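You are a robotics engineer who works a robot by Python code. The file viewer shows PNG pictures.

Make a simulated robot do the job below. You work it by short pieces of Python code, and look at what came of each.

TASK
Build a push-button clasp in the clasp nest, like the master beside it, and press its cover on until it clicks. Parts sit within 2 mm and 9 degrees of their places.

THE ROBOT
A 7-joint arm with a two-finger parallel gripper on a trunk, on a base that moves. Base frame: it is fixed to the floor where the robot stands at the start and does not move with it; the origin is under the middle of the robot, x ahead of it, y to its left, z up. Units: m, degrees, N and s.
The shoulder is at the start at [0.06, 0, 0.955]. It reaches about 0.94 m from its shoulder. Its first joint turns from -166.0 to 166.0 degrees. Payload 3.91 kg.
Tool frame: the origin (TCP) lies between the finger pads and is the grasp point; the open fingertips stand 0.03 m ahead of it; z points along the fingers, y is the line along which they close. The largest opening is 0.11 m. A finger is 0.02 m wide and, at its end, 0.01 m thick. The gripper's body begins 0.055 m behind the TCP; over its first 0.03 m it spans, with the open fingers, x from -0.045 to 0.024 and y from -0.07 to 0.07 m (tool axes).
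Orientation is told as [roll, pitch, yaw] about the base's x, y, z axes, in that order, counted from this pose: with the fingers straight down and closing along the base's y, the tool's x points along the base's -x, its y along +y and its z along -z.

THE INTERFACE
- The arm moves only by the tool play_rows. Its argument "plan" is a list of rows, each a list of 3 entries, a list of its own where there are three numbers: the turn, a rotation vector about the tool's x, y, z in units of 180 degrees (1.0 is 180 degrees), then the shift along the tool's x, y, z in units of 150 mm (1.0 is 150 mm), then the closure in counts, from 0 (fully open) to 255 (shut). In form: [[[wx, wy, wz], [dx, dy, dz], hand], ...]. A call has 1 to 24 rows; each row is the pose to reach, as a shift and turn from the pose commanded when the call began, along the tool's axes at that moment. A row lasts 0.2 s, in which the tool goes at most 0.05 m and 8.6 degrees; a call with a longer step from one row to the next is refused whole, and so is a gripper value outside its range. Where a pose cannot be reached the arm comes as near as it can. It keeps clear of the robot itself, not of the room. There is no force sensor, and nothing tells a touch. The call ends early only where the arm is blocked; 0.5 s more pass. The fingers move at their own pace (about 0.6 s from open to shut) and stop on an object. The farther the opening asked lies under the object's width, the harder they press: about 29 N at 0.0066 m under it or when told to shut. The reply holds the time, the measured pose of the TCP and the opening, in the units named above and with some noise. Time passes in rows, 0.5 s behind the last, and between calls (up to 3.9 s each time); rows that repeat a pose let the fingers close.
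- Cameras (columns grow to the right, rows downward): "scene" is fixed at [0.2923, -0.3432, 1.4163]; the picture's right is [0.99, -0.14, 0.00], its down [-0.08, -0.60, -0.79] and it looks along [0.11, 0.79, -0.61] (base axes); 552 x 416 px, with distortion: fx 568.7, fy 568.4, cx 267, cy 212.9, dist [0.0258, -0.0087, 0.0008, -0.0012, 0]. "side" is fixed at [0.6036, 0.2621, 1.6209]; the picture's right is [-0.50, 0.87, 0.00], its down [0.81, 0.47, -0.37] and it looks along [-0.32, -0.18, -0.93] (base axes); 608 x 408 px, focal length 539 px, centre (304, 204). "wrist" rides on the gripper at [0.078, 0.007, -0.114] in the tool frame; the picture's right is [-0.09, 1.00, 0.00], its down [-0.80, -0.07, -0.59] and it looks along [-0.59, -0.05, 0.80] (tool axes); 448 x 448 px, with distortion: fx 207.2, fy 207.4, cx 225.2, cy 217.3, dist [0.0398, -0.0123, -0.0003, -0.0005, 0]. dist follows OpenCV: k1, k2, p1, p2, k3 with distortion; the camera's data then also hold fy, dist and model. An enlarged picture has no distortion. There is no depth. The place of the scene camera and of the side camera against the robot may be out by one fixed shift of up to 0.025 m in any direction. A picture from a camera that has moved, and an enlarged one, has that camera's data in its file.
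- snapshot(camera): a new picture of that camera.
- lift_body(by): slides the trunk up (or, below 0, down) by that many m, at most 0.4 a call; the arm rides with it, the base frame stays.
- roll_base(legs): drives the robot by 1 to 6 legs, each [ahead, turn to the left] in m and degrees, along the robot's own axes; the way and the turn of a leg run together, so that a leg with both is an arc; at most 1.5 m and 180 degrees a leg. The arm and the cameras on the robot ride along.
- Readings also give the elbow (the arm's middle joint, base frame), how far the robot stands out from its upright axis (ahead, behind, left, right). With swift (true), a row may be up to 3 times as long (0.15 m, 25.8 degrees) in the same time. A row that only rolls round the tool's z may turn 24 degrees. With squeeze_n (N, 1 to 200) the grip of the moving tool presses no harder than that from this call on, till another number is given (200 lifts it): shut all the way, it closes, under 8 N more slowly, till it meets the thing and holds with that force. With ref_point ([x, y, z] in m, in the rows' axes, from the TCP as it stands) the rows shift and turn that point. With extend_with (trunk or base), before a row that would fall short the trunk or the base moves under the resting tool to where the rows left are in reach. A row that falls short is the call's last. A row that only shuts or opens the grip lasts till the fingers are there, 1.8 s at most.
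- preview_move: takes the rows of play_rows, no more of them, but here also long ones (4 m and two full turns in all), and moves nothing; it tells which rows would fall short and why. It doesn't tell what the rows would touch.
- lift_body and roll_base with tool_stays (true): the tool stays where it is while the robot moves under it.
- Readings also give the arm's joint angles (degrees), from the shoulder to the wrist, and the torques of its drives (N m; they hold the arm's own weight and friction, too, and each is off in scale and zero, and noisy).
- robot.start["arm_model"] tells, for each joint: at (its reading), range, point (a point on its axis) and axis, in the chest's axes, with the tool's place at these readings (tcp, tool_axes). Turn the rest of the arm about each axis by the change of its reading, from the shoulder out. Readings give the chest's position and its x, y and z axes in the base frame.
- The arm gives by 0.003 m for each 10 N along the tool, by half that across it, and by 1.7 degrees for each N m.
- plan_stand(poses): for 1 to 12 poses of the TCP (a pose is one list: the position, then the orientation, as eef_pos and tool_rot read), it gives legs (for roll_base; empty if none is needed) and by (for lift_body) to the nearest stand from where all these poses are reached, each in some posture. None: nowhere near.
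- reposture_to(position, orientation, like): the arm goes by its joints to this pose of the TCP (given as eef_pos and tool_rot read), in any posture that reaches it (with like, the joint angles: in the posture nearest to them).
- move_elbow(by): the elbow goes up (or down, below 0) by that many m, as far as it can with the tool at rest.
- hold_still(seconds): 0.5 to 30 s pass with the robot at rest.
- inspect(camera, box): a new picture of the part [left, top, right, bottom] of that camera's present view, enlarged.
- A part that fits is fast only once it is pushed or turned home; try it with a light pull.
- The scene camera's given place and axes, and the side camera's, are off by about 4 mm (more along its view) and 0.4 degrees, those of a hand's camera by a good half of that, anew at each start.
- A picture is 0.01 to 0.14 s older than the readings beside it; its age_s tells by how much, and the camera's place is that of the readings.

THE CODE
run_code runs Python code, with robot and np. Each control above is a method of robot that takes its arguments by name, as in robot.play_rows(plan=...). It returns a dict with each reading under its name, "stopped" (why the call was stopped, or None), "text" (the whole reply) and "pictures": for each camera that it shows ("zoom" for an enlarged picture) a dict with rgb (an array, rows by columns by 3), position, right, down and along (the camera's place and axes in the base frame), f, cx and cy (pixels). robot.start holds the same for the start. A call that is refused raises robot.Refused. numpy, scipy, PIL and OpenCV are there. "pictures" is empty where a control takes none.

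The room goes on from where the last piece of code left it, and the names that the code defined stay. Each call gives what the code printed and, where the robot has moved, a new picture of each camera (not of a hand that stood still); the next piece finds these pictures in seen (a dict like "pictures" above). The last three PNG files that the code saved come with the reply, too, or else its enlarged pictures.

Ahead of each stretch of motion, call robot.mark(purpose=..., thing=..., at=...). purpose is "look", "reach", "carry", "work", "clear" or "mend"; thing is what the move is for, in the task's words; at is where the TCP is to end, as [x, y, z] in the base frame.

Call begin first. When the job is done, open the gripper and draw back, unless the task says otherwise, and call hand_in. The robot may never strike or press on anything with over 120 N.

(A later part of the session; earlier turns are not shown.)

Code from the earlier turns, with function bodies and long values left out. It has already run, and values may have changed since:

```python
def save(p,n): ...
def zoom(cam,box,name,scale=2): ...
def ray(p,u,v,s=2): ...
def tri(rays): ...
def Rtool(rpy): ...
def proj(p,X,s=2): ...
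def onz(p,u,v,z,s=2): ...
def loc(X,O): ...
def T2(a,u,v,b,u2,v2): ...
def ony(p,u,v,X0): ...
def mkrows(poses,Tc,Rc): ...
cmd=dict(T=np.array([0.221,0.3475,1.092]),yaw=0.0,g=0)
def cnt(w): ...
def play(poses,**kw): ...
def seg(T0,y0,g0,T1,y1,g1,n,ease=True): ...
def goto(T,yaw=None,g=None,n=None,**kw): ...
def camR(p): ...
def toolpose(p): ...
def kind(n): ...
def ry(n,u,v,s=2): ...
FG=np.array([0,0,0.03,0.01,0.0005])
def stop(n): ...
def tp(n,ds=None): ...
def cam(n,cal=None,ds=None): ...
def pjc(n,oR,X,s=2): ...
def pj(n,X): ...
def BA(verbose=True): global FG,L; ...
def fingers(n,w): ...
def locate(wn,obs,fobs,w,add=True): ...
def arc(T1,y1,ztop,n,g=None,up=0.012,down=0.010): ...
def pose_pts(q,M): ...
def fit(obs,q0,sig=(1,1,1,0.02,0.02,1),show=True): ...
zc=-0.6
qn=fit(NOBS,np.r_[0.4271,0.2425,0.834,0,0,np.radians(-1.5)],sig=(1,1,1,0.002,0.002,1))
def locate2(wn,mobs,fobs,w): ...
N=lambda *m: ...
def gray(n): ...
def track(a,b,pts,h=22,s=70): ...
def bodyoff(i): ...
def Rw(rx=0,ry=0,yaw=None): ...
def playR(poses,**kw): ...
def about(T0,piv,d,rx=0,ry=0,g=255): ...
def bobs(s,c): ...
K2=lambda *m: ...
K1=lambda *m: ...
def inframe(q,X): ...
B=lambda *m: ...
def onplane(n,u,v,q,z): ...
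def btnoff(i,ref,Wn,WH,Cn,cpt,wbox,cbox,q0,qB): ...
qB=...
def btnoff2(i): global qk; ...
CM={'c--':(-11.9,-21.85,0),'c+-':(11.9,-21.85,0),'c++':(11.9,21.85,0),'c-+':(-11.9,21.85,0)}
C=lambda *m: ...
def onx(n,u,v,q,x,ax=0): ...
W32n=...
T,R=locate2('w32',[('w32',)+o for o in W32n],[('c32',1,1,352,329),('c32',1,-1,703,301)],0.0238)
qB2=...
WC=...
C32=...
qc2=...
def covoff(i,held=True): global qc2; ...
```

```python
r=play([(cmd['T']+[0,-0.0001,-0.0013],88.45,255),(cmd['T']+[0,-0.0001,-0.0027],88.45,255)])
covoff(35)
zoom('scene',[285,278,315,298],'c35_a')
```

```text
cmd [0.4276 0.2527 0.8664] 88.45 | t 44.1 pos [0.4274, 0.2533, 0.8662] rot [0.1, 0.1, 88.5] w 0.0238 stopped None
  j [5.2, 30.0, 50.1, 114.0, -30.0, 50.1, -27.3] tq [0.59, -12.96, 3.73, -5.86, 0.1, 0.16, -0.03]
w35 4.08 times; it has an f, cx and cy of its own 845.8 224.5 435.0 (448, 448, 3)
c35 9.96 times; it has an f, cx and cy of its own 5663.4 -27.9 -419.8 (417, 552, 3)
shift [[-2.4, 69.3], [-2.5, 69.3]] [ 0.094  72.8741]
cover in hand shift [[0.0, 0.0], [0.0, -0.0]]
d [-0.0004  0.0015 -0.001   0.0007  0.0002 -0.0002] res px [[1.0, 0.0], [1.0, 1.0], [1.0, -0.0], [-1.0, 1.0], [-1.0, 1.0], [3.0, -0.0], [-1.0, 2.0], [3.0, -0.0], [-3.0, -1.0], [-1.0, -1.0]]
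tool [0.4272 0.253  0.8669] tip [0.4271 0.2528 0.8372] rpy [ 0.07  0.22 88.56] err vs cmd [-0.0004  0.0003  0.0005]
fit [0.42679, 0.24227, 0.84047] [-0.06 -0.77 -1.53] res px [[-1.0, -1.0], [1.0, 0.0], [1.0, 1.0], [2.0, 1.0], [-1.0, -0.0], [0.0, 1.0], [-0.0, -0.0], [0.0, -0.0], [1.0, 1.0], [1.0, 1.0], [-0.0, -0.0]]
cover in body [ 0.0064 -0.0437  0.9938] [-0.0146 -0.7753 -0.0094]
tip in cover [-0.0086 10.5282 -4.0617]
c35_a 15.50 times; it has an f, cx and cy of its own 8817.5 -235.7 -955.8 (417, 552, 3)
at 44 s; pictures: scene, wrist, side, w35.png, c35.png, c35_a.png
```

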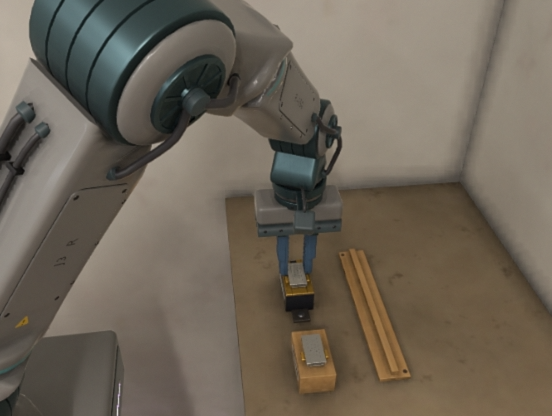

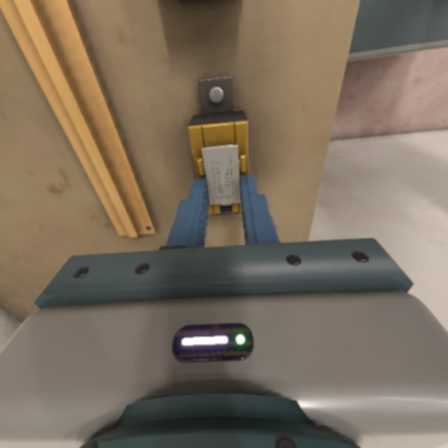

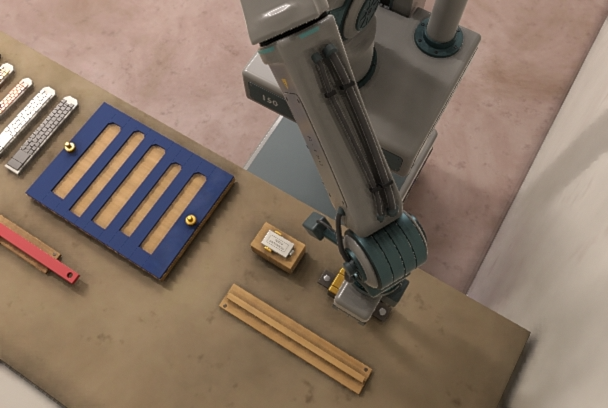

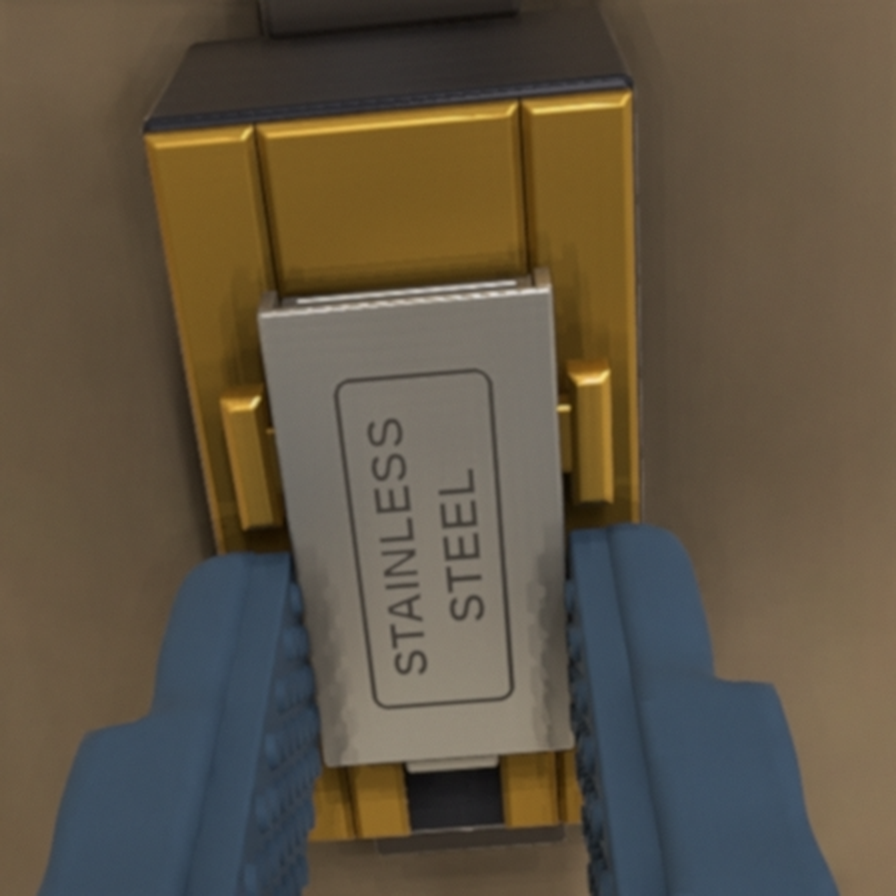

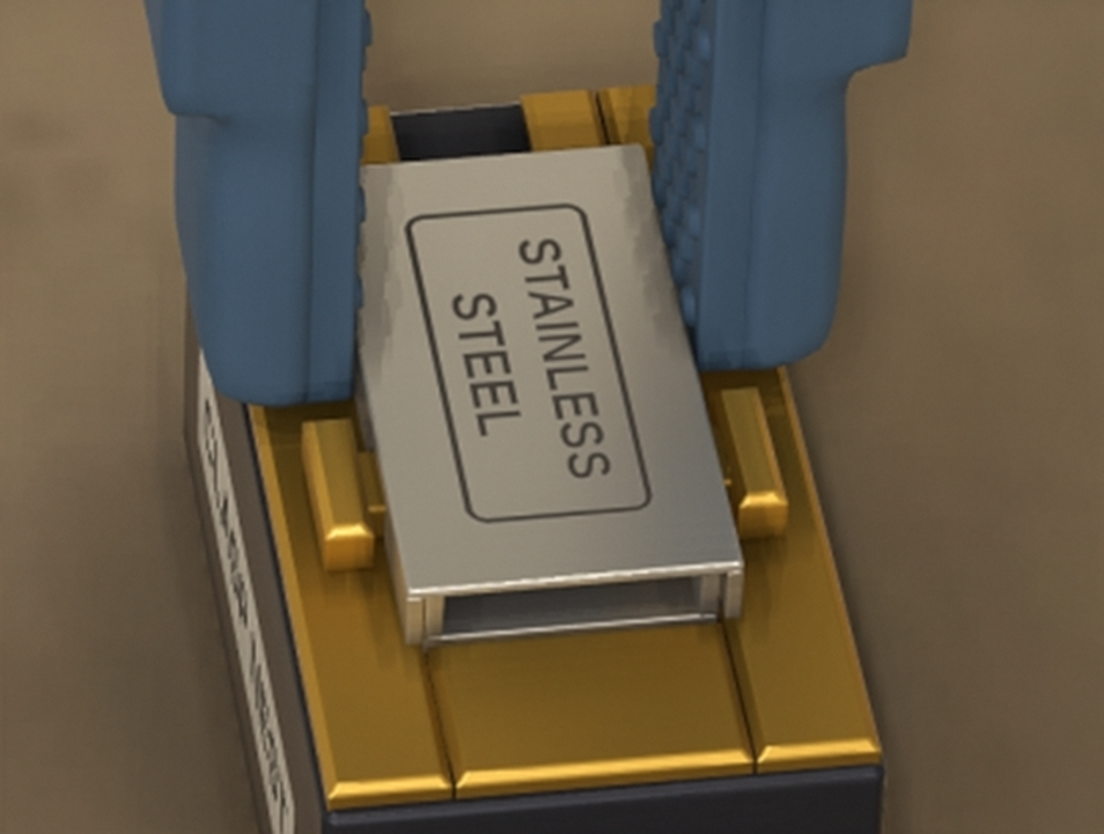

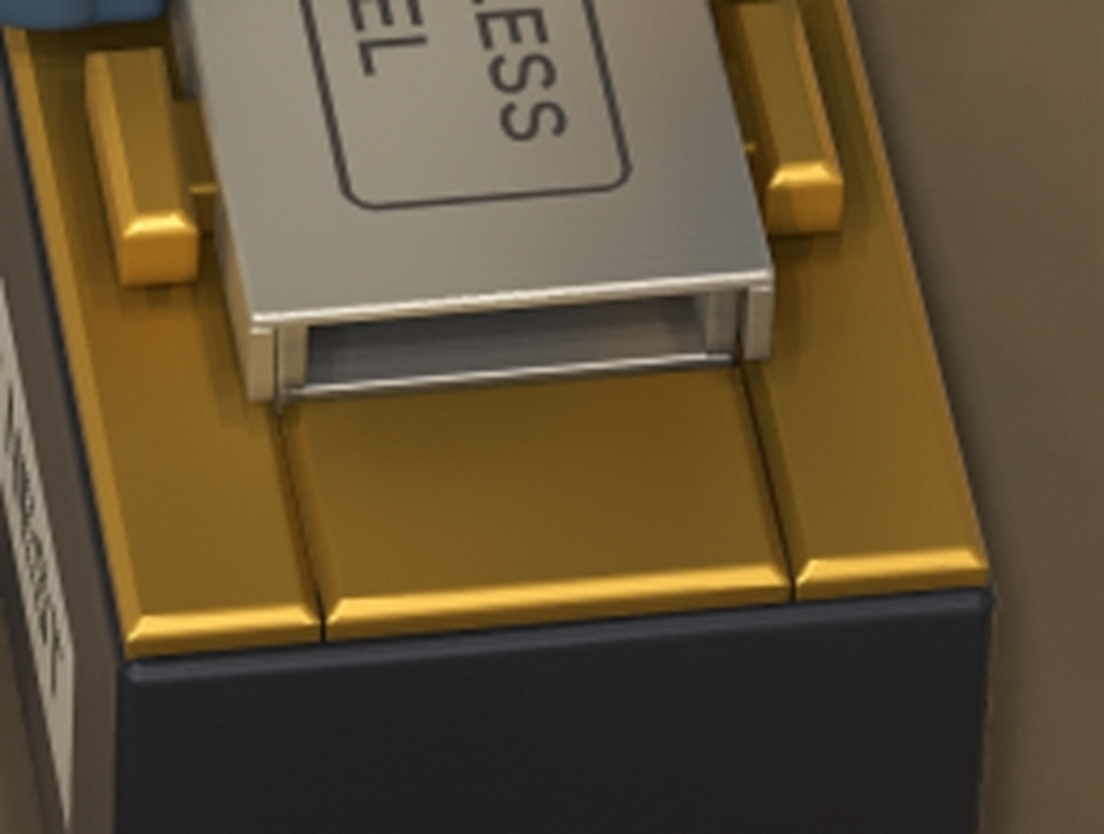

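```python
Tseat=cmd['T'].copy()
robot.mark(purpose='work',thing='cover',at=[0.4276,0.2527,0.8664])
r=play([(Tseat+[0,0,-d],88.45,255) for d in(0.001,0.003,0.0055,0.008,0.0105)],squeeze_n=200)
covoff(36)
zoom('scene',[285,278,315,298],'c36_a')
```

```text
cmd [0.4276 0.2527 0.8559] 88.45 | t 45.2 pos [0.427, 0.254, 0.8654] rot [-0.2, 0.3, 88.6] w 0.0238 stopped None
  j [4.7, 30.2, 49.7, 114.0, -30.5, 49.7, -26.9] tq [-0.25, -4.46, 0.85, -0.45, -0.01, -0.78, 0.07]
w36 4.08 times; it has an f, cx and cy of its own 845.8 224.5 435.0 (448, 448, 3)
c36 9.96 times; it has an f, cx and cy of its own 5663.4 -27.9 -419.8 (417, 552, 3)
shift [[-2.4, 67.8], [-2.5, 67.6]] [-2.3782 85.2391]
cover in hand shift [[-0.5, 4.6], [-0.4, 5.6]]
d [ 0.0003  0.0005  0.0006  0.0009  0.0001 -0.0005] res px [[1.0, -0.0], [1.0, 0.0], [-0.0, -1.0], [-0.0, 0.0], [-2.0, 2.0], [3.0, 1.0], [-1.0, 3.0], [3.0, -0.0], [-2.0, -0.0], [-0.0, -2.0]]
tool [0.4271 0.2532 0.8654] tip [0.4271 0.2531 0.8357] rpy [-0.2   0.11 88.62] err vs cmd [-0.0005  0.0005  0.0095]
fit [0.42683, 0.24257, 0.84025] [-0.25 -0.87 -1.5 ] res px [[-3.0, -1.0], [2.0, 0.0], [1.0, 2.0], [1.0, 3.0], [-2.0, -1.0], [1.0, 1.0], [-0.0, -0.0], [-0.0, -0.0], [1.0, 3.0], [1.0, 2.0], [-0.0, -0.0]]
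cover in body [0.0461 0.2499 0.7734] [-0.2043 -0.8745  0.018 ]
tip in cover [-0.06   10.5751 -5.2923]
c36_a 15.50 times; it has an f, cx and cy of its own 8817.5 -235.7 -955.8 (417, 552, 3)
at 45 s; pictures: scene, wrist, side, w36.png, c36.png, c36_a.png
```

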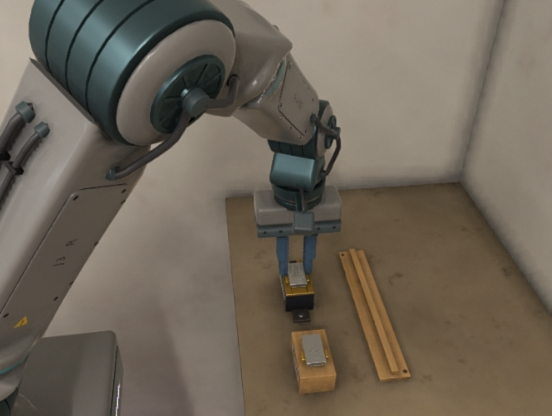

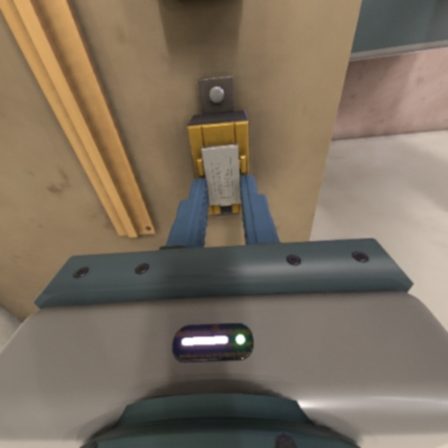

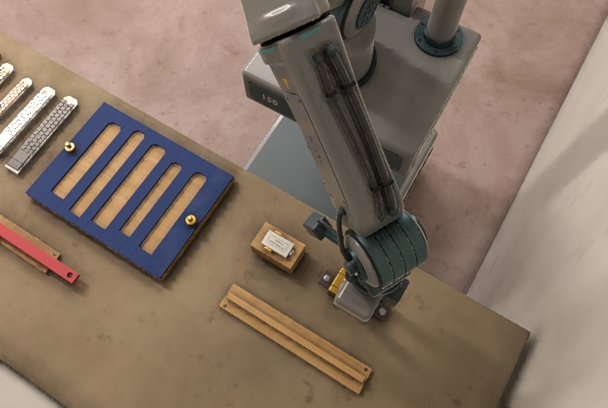

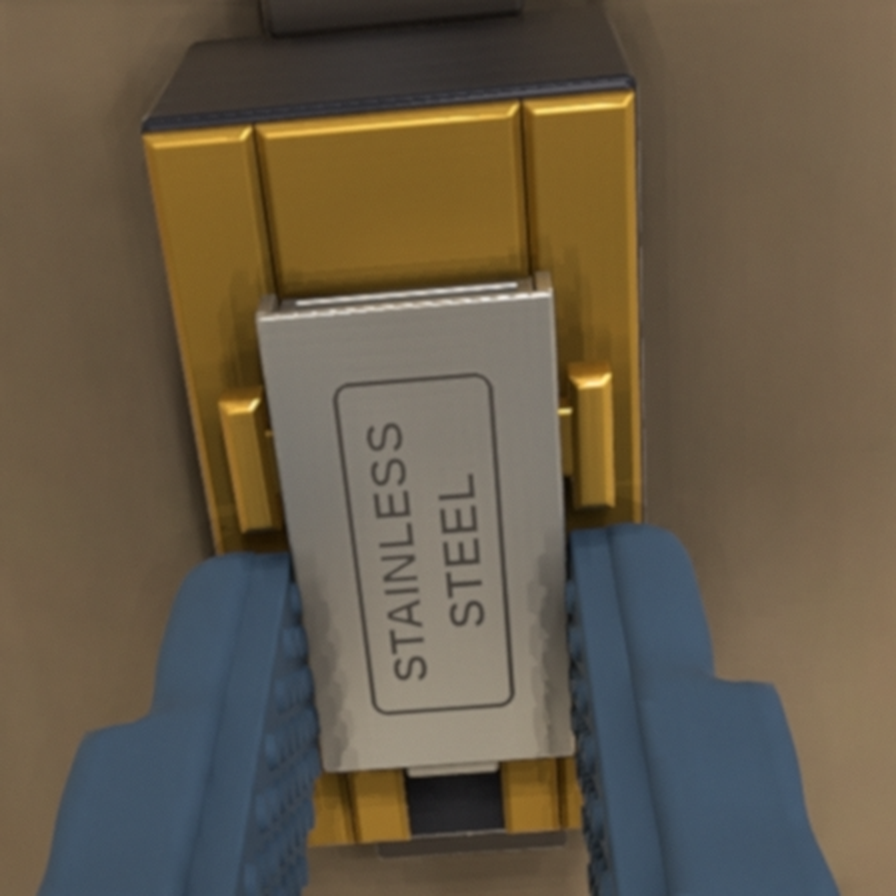

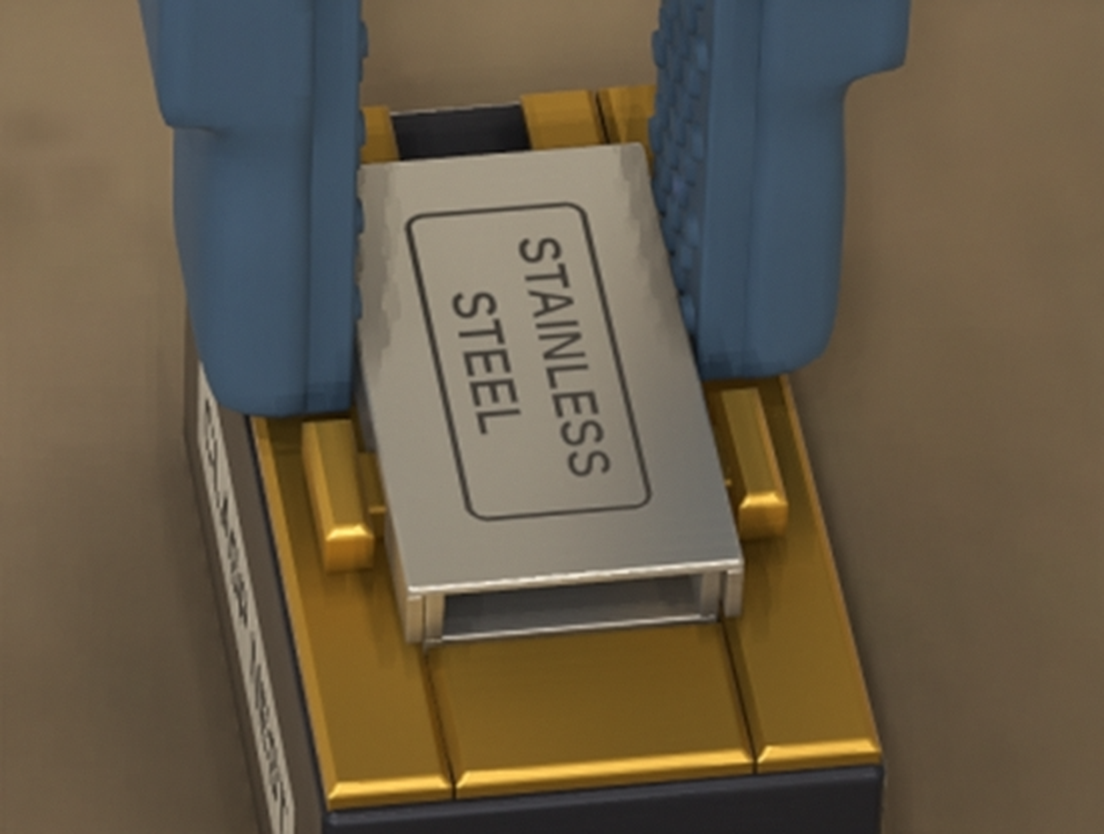

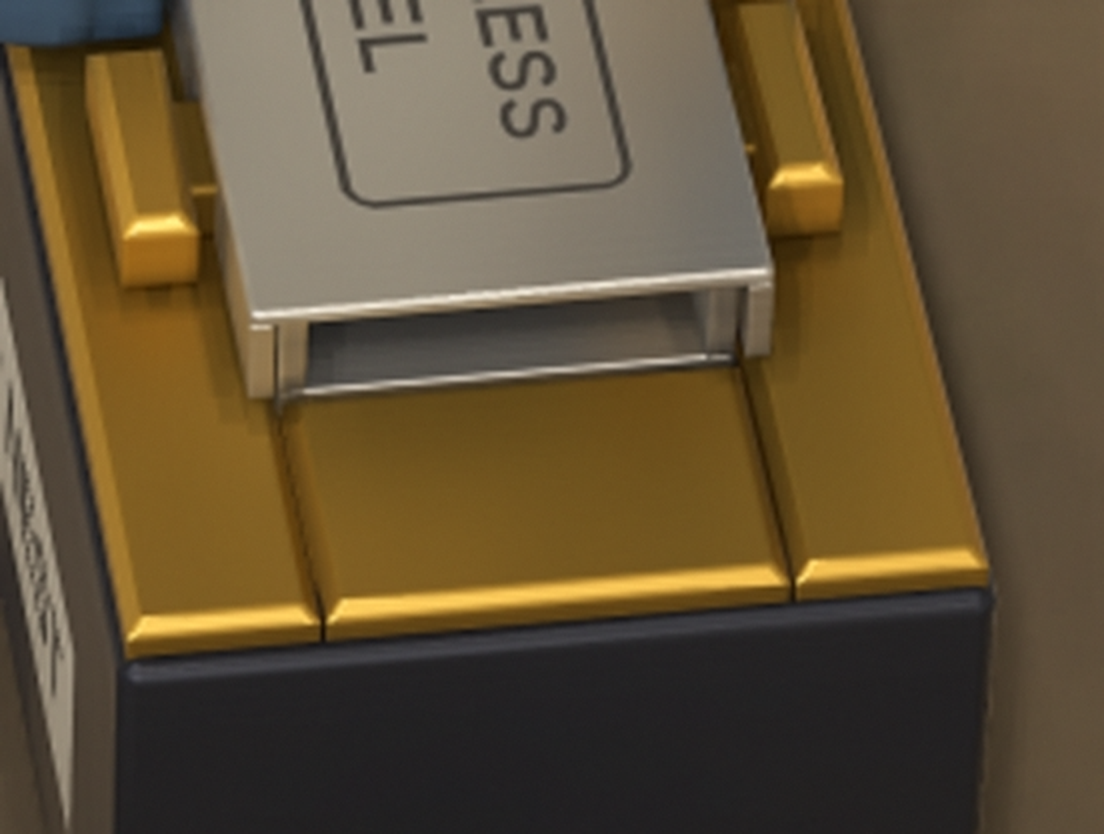

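```python
r=play([(Tseat+[0,0,-0.005],88.45,255),(Tseat+[0,0,-0.0015],88.45,255),(Tseat+[0,0,0.0],88.45,255)])
covoff(37)
zoom('scene',[285,278,315,298],'c37_a')
print(np.array(track('c35_a','c37_a',[(160,230),(805,180),(500,375),(520,120)],h=25,s=50))-[(160,230),(805,180),(500,375),(520,120)])
```

```text
cmd [0.4276 0.2527 0.8664] 88.45 | t 46.0 pos [0.4271, 0.2541, 0.8655] rot [0.1, 0.3, 88.6] w 0.0232 stopped None
  j [5.0, 30.0, 49.9, 114.0, -30.1, 49.9, -27.3] tq [1.17, -13.68, 4.4, -6.42, 0.18, 0.05, -0.02]
w37 4.08 times; it has an f, cx and cy of its own 845.8 224.5 435.0 (448, 448, 3)
c37 9.96 times; it has an f, cx and cy of its own 5663.4 -27.9 -419.8 (417, 552, 3)
shift [[-2.0, 65.2], [-2.2, 64.9]] [ 1.4267 81.8581]
cover in hand shift [[-0.5, 4.9], [-0.4, 5.9]]
d [-0.     -0.0007  0.0001  0.0005  0.0002 -0.0006] res px [[1.0, -0.0], [1.0, 0.0], [0.0, -1.0], [-0.0, 0.0], [-1.0, 1.0], [4.0, -0.0], [-0.0, 2.0], [4.0, 0.0], [-5.0, -0.0], [-3.0, -1.0]]
tool [0.4272 0.2533 0.8656] tip [0.4272 0.2532 0.8359] rpy [ 0.05  0.11 88.58] err vs cmd [-0.0004  0.0006 -0.0008]
fit [0.42689, 0.24268, 0.84041] [-0.25 -0.89 -1.54] res px [[-2.0, -1.0], [2.0, 0.0], [1.0, 2.0], [1.0, 3.0], [-2.0, -1.0], [1.0, 1.0], [-0.0, -0.0], [-0.0, -0.0], [1.0, 3.0], [1.0, 2.0], [-0.0, -0.0]]
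cover in body [0.1009 0.3605 0.9276] [-0.1991 -0.8915 -0.0268]
tip in cover [-0.0663 10.5267 -5.2208]
c37_a 15.50 times; it has an f, cx and cy of its own 8817.5 -235.7 -955.8 (417, 552, 3)
[[  0.4242  -3.8816]
 [  0.6724  -2.6883]
 [-42.0424   0.0263]
 [  0.4283  -7.0736]]
at 46 s; pictures: scene, wrist, side, w37.png, c37.png, c37_a.png
```

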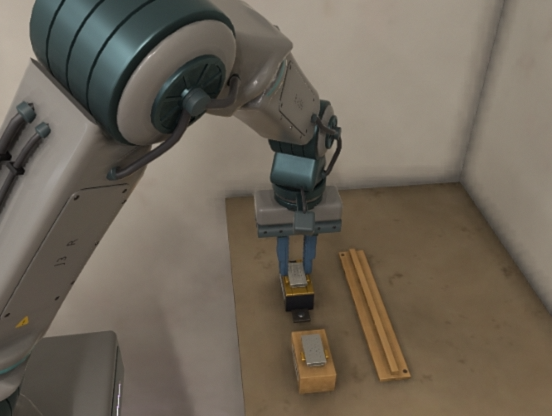

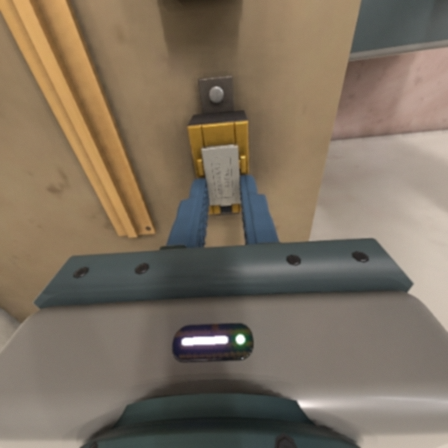

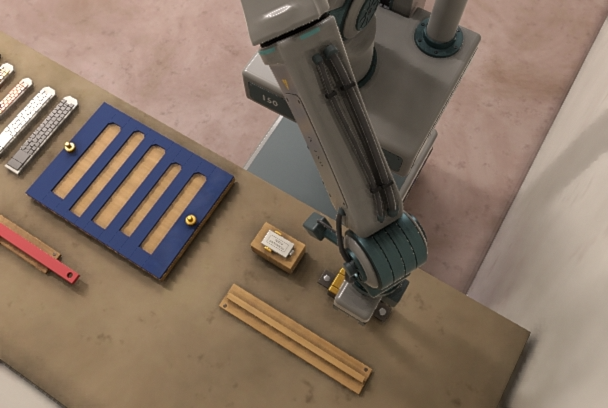

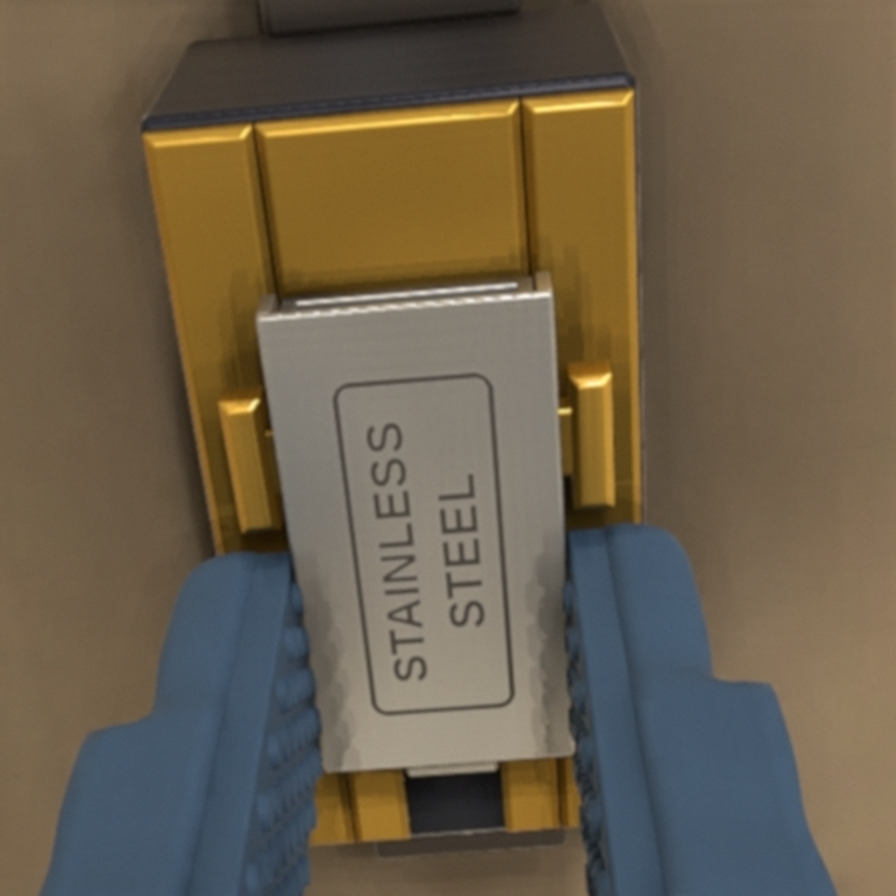

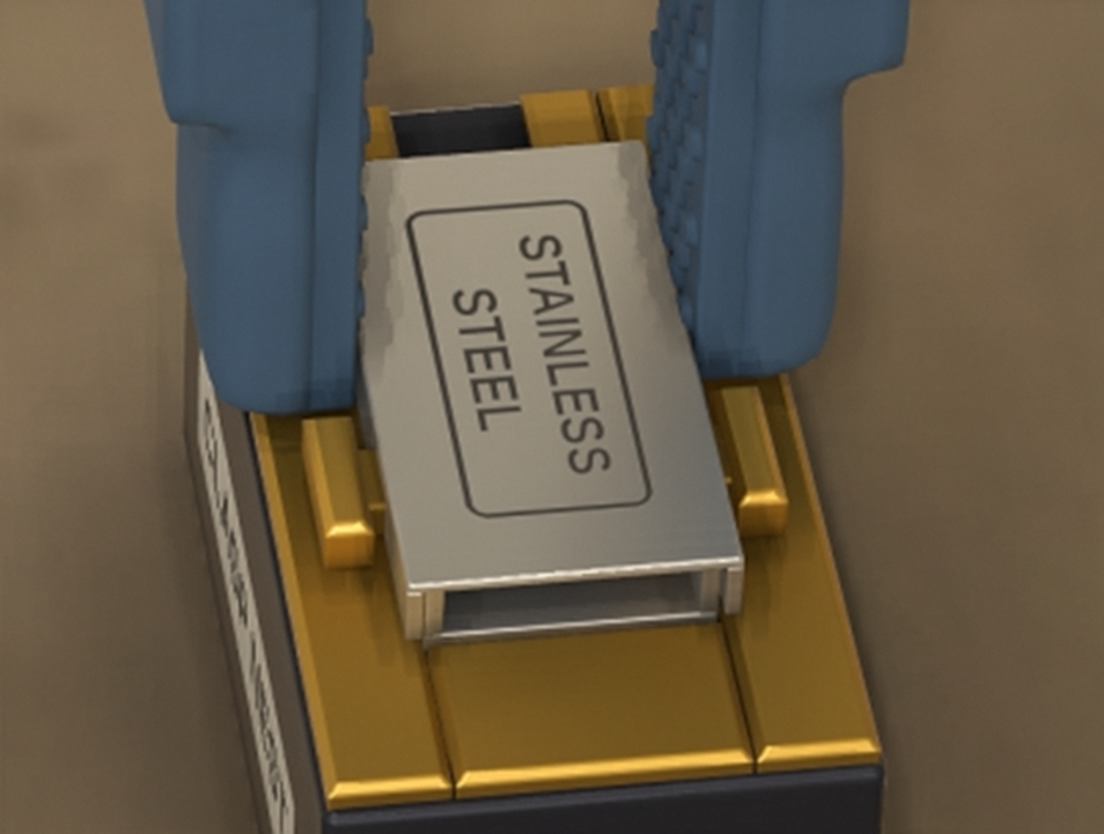

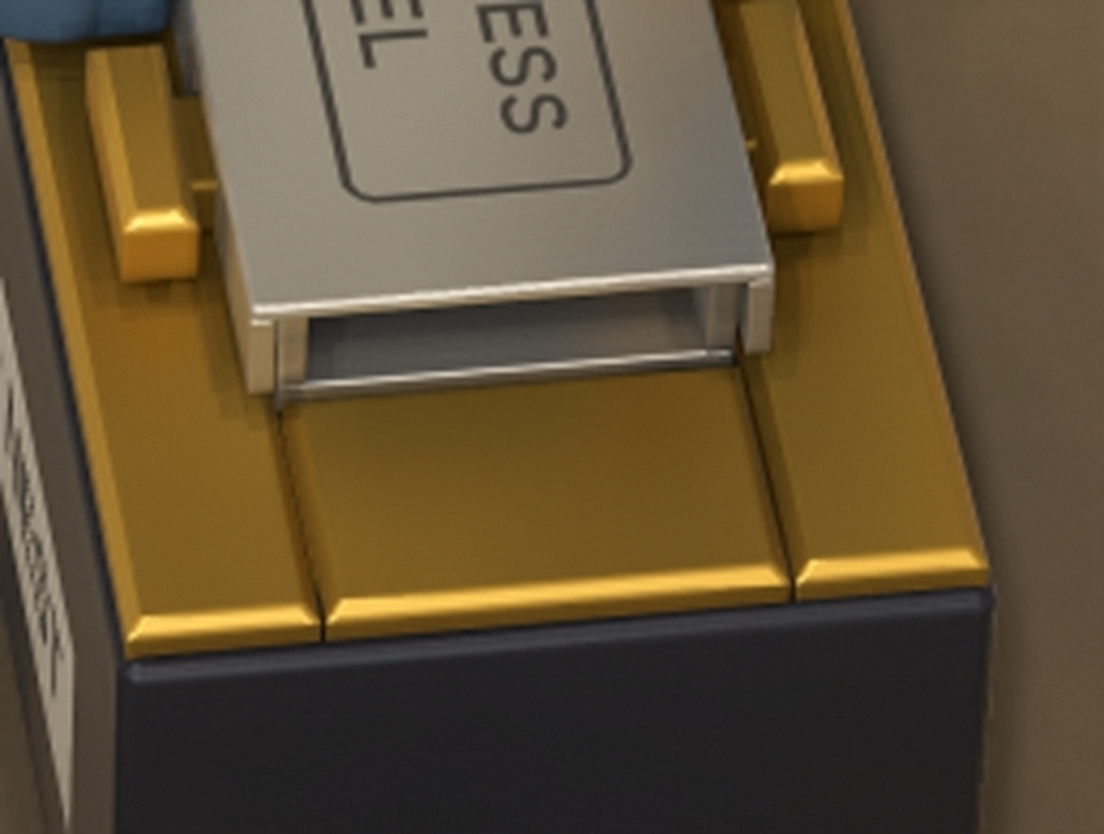

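```python
r=play([(Tseat+[0,-0.0002,0.0006],88.45,255)])
covoff(38)
zoom('scene',[285,278,315,298],'c38_a')
pts=[(160,230),(805,180),(295,385),(725,355),(520,120)]
print(np.array(track('c36_a','c38_a',pts,h=22,s=40))-pts)
```

```text
cmd [0.4276 0.2525 0.867 ] 88.45 | t 46.6 pos [0.4284, 0.2527, 0.8657] rot [0.1, 0.2, 88.6] w 0.0232 stopped None
  j [5.2, 29.8, 50.0, 114.1, -29.9, 49.9, -27.5] tq [0.94, -13.65, 3.68, -6.54, -0.04, 0.23, 0.02]
w38 4.08 times; it has an f, cx and cy of its own 845.8 224.5 435.0 (448, 448, 3)
c38 9.96 times; it has an f, cx and cy of its own 5663.4 -27.9 -419.8 (417, 552, 3)
shift [[-3.3, 60.3], [-3.5, 60.3]] [ 0.1424 76.6767]
cover in hand shift [[-0.5, 4.9], [-0.4, 5.9]]
d [-0.0005  0.      0.0006  0.0007  0.0002  0.0002] res px [[1.0, -0.0], [1.0, 0.0], [0.0, -0.0], [-1.0, -0.0], [-1.0, 1.0], [4.0, 0.0], [0.0, 2.0], [4.0, -0.0], [-5.0, -0.0], [-3.0, -1.0]]
tool [0.427  0.2527 0.8667] tip [0.427  0.2526 0.837 ] rpy [ 0.04  0.09 88.53] err vs cmd [-0.0006  0.0002 -0.0003]
fit [0.42667, 0.24214, 0.84142] [-0.26 -0.89 -1.57] res px [[-2.0, -0.0], [3.0, 0.0], [2.0, 2.0], [1.0, 2.0], [-2.0, -1.0], [1.0, 1.0], [-1.0, -0.0], [0.0, -0.0], [2.0, 3.0], [1.0, 2.0], [0.0, -0.0]]
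cover in body [-0.1049 -0.1819  1.9437] [-0.21   -0.8932 -0.0527]
tip in cover [-0.0486 10.5268 -5.2056]
c38_a 15.50 times; it has an f, cx and cy of its own 8817.5 -235.7 -955.8 (417, 552, 3)
[[ -1.9966 -12.1526]
 [ -0.9992 -10.6537]
 [ -2.8997 -12.1654]
 [ -0.6907  -9.8809]
 [ -1.4789 -11.3568]]
at 47 s; pictures: scene, wrist, side, w38.png, c38.png, c38_a.png
```

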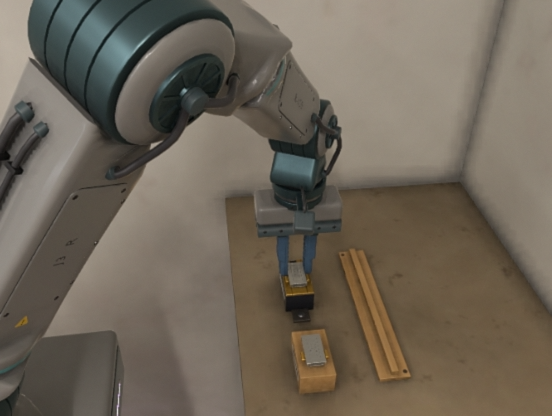

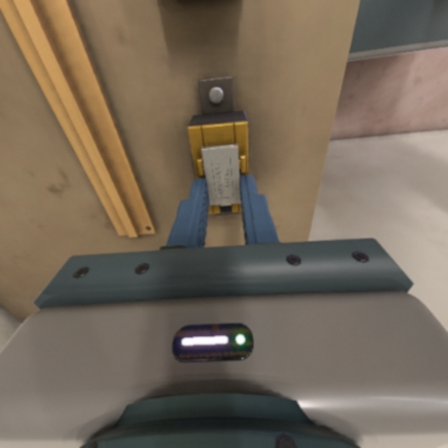

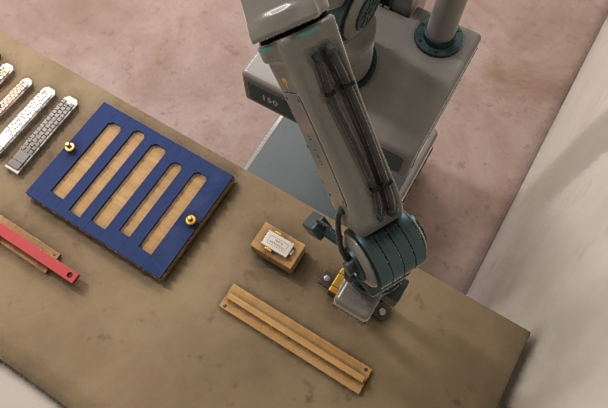

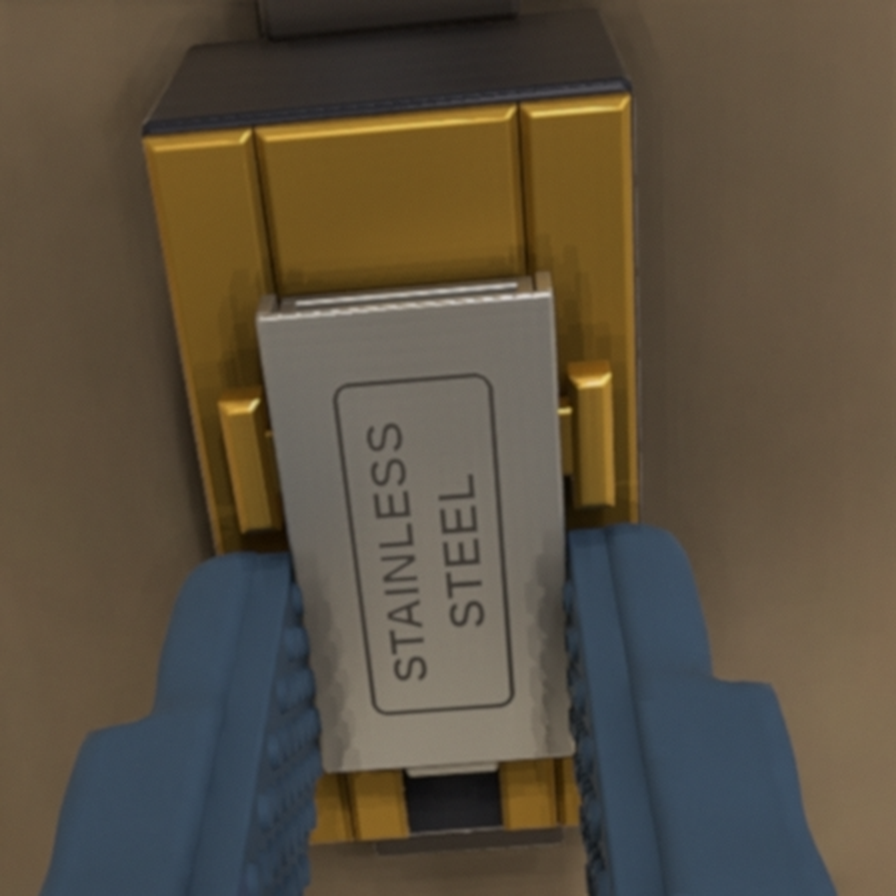

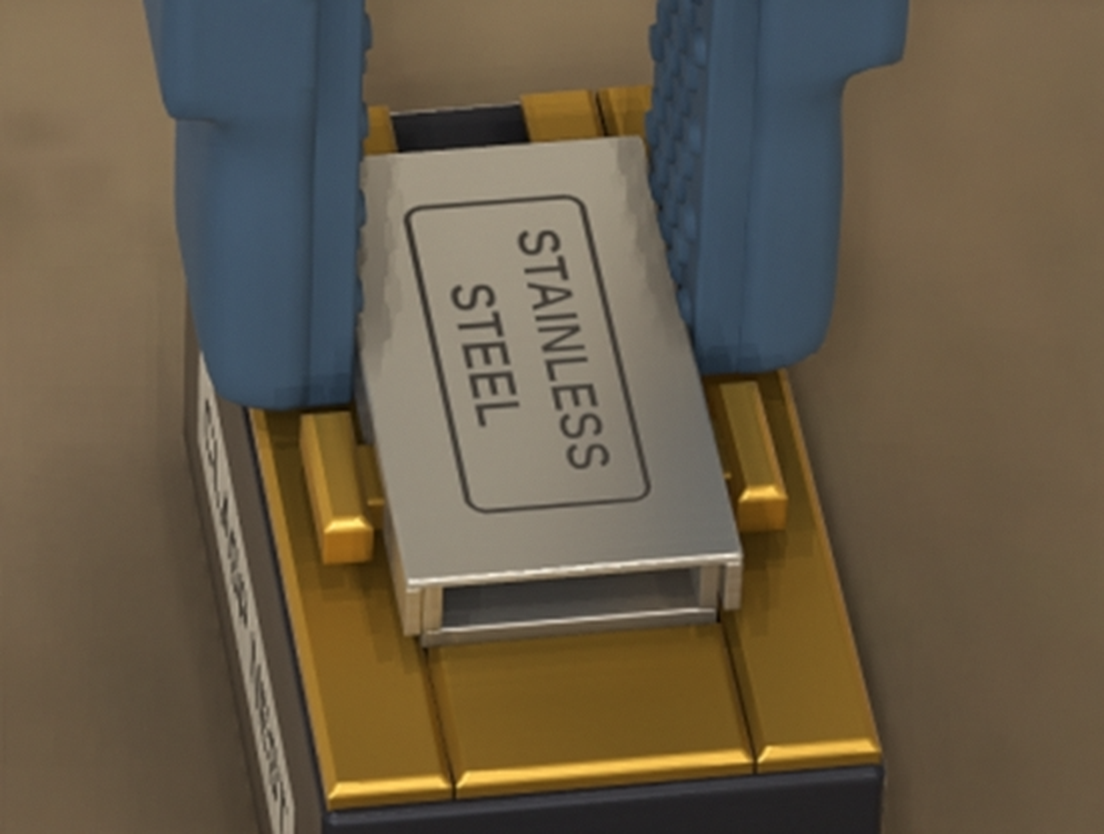

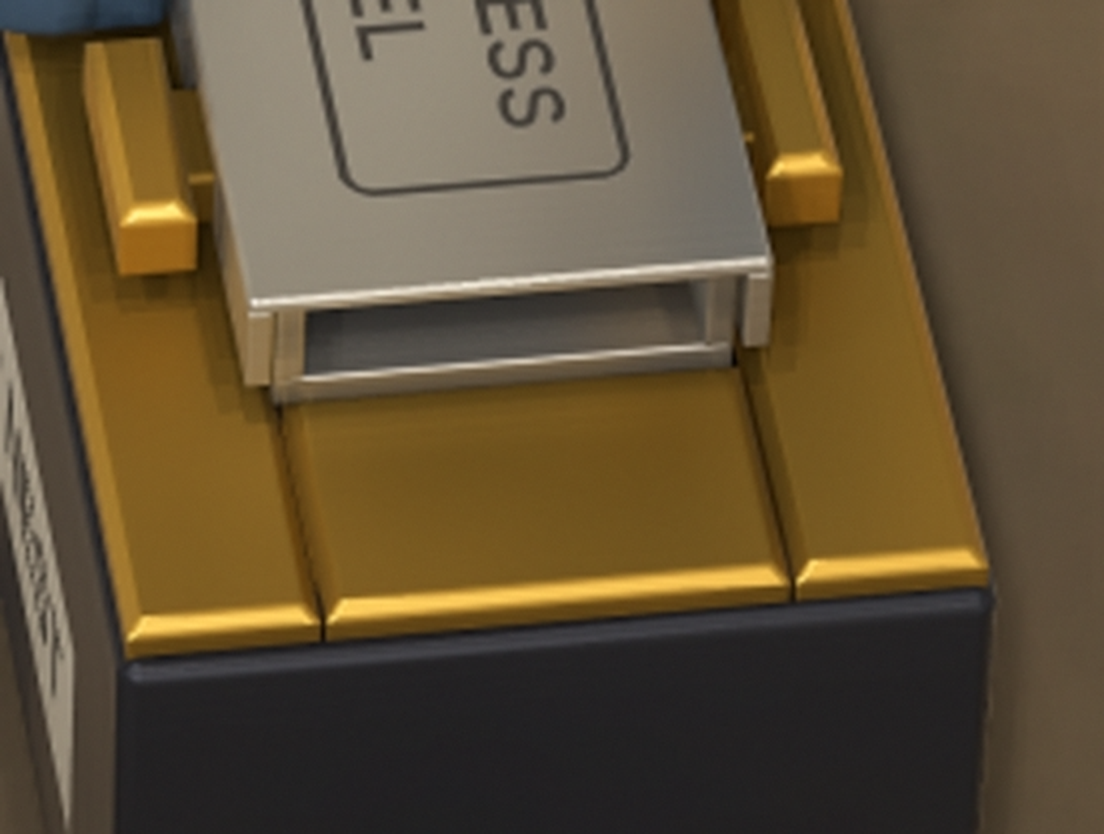

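```python
r=play([(Tseat+[0.0002,0.0001,0.0002],88.45,255),(Tseat+[0.0002,0.0001,-0.0018],88.45,255)])
covoff(39)
zoom('scene',[285,278,315,298],'c39_a')
print(np.array(track('c36_a','c39_a',pts,h=22,s=40))-pts)
```

```text
cmd [0.4278 0.2528 0.8646] 88.45 | t 47.2 pos [0.4271, 0.2533, 0.864] rot [0.1, 0.2, 88.6] w 0.0232 stopped None
  j [5.0, 30.0, 49.8, 114.1, -30.1, 49.8, -27.3] tq [1.45, -13.11, 3.63, -5.42, 0.07, 0.12, -0.01]
w39 4.08 times; it has an f, cx and cy of its own 845.8 224.5 435.0 (448, 448, 3)
c39 9.96 times; it has an f, cx and cy of its own 5663.4 -27.9 -419.8 (417, 552, 3)
shift [[-2.1, 66.6], [-2.2, 66.4]] [ 0.343  83.3031]
cover in hand shift [[-0.4, 4.9], [-0.4, 5.9]]
d [ 0.0005  0.0006 -0.0007  0.0005 -0.      0.0001] res px [[1.0, 0.0], [1.0, 1.0], [0.0, -0.0], [-0.0, 0.0], [-1.0, 1.0], [4.0, -0.0], [-0.0, 2.0], [4.0, -1.0], [-4.0, -1.0], [-2.0, -1.0]]
tool [0.4272 0.2531 0.8657] tip [0.4272 0.253  0.836 ] rpy [ 0.12  0.1  88.58] err vs cmd [-0.0006  0.0003  0.0011]
fit [0.42686, 0.24252, 0.84042] [-0.25 -0.89 -1.55] res px [[-2.0, -0.0], [3.0, 0.0], [2.0, 2.0], [1.0, 3.0], [-2.0, -1.0], [1.0, 1.0], [-0.0, -0.0], [-0.0, -0.0], [1.0, 3.0], [1.0, 2.0], [-0.0, -0.0]]
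cover in body [0.0723 0.2024 0.9436] [-0.1993 -0.8886 -0.0352]
tip in cover [-0.0651 10.5235 -5.2115]
c39_a 15.50 times; it has an f, cx and cy of its own 8817.5 -235.7 -955.8 (417, 552, 3)
[[ 0.0451 -2.4308]
 [ 0.3234 -1.1625]
 [ 0.1178 -3.4077]
 [ 0.0117 -0.399 ]
 [ 0.4263 -1.7892]]
at 47 s; pictures: scene, wrist, side, w39.png, c39.png, c39_a.png
```

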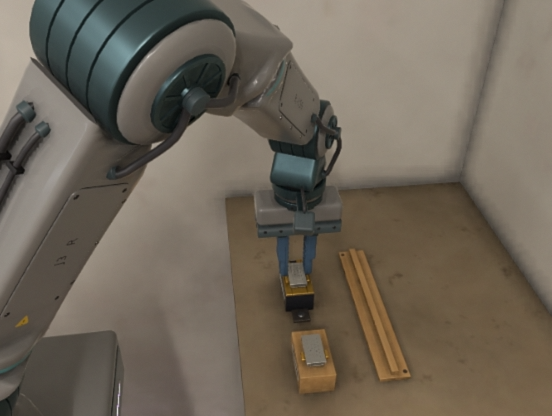

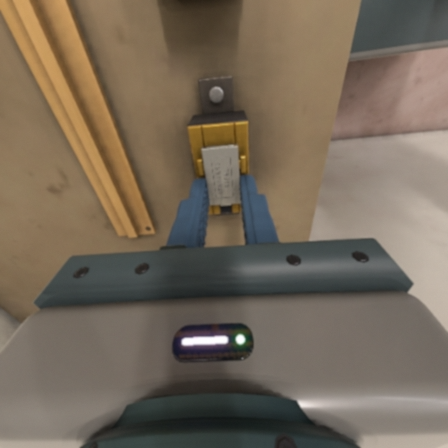

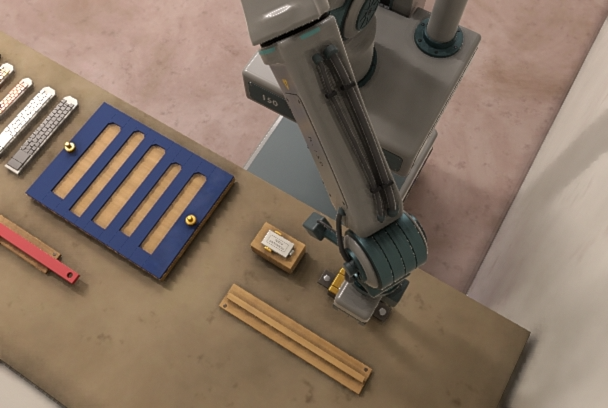

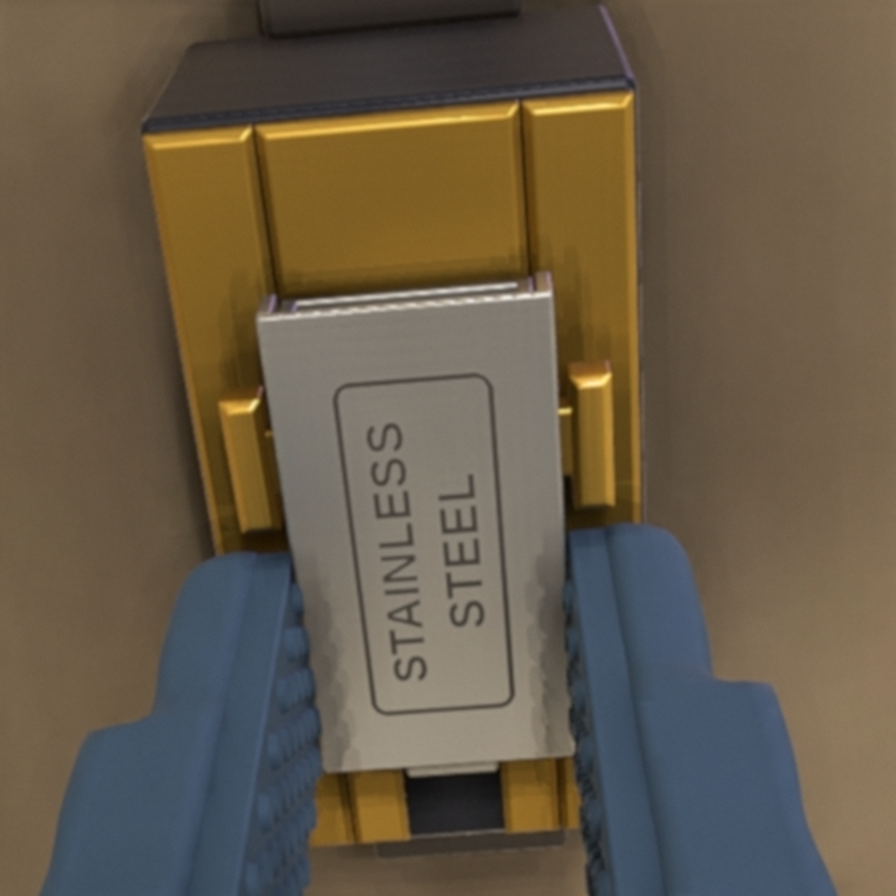

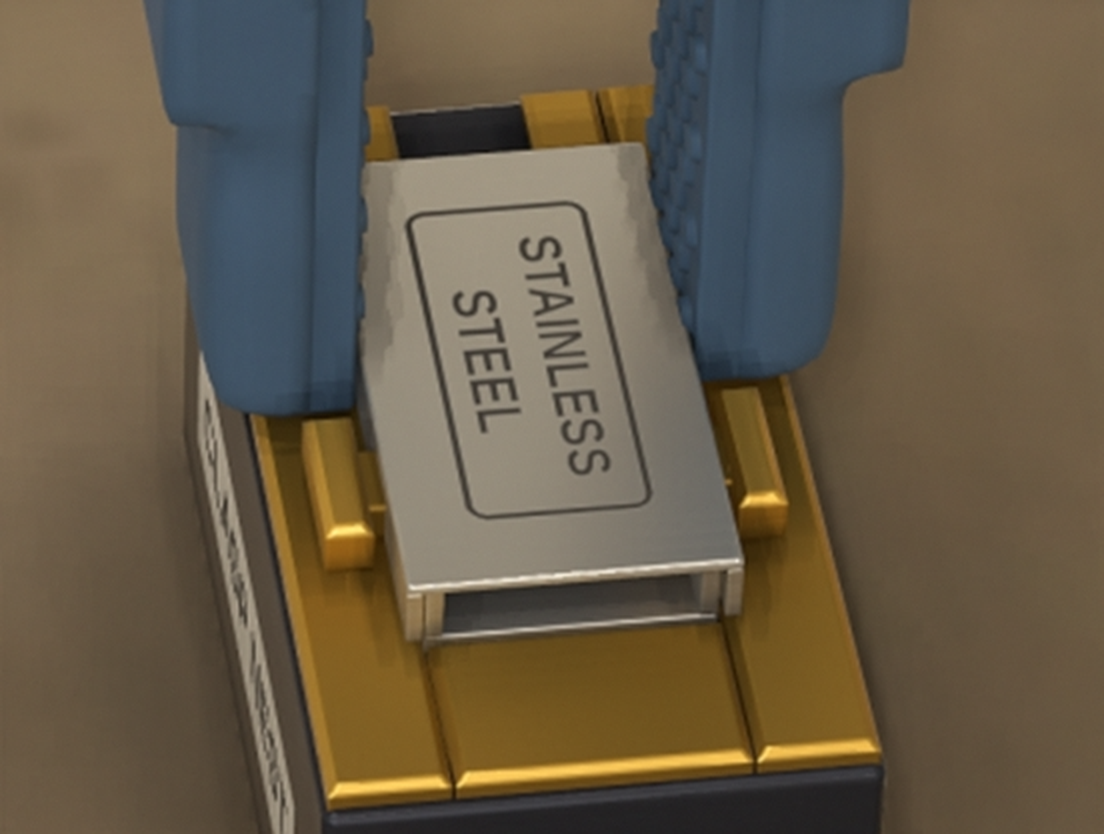

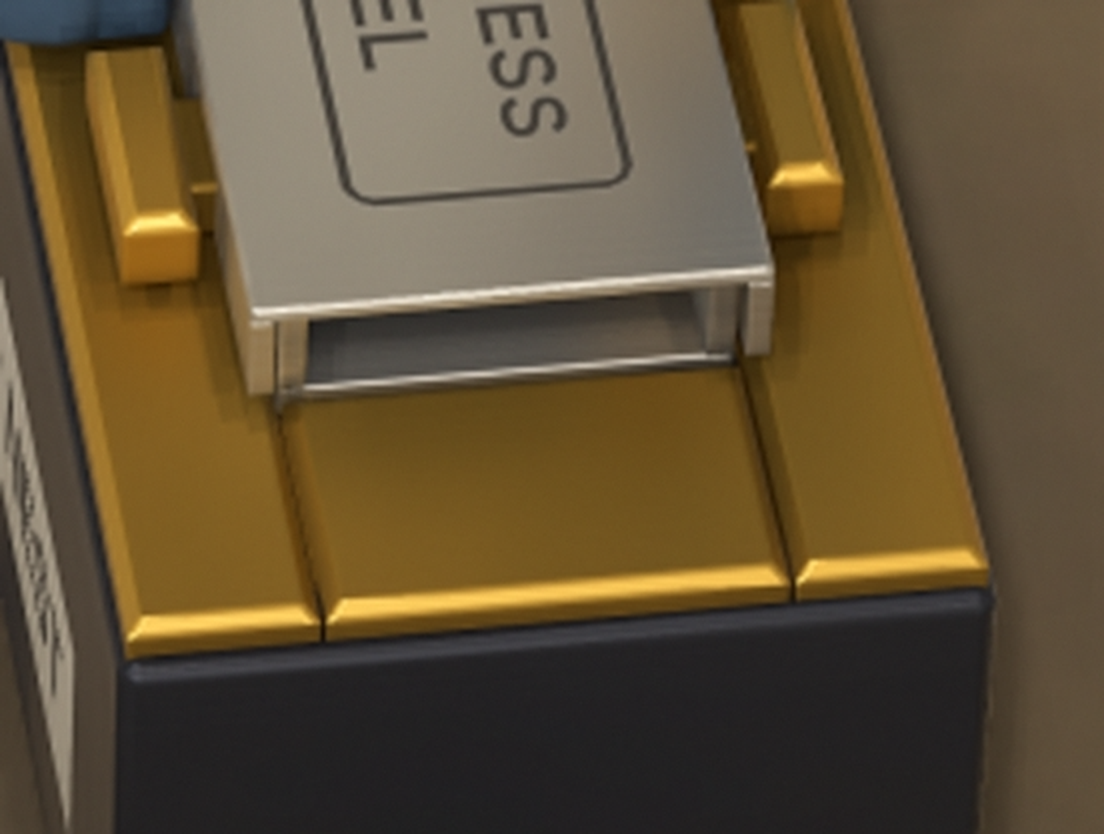

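```python
robot.mark(purpose='clear',thing='finished clasp',at=[0.345,0.27,0.99])
T0=cmd['T'].copy()
pl=[(T0,88.45,cnt(0.036)),(T0+[0,0,0.012],88.45,cnt(0.040)),(T0+[-0.004,0.001,0.038],88.45,cnt(0.06))]+seg(T0+[-0.004,0.001,0.038],88.45,cnt(0.06),[0.345,0.27,0.99],88.45,0,4)
r=play(pl)
zoom('side',[314,260,396,324],'s40')
zoom('scene',[270,250,345,395],'c40',scale=2)
zoom('scene',[275,255,320,297],'c40_n')
print(np.array(track('c39','c40_n',[(550,280),(570,450),(345,535),(762,500)],h=25,s=30))-[(550,280),(570,450),(345,535),(762,500)])
```

```text
cmd [0.345 0.27  0.99 ] 88.45 | t 49.3 pos [0.3445, 0.2719, 0.9889] rot [0.0, -0.1, 88.4] w 0.1099 stopped None
  j [15.7, 9.6, 65.1, 114.5, -9.8, 61.8, -34.8] tq [0.38, -6.75, 1.87, -7.85, 0.0, -0.13, 0.04]
s40 6.38 times; it has an f, cx and cy of its own 3436.8 -21.1 -357.0 (408, 608, 3)
c40 2.89 times; it has an f, cx and cy of its own 1642.2 159.0 -107.2 (417, 552, 3)
c40_n 9.96 times; it has an f, cx and cy of its own 5663.4 -27.9 -419.8 (417, 552, 3)
[[-0.3304 -0.1583]
 [-0.3018  0.1028]
 [ 0.045   0.5037]
 [-0.2413 -0.4585]]
at 49 s; pictures: scene, wrist, side, s40.png, c40.png, c40_n.png
```

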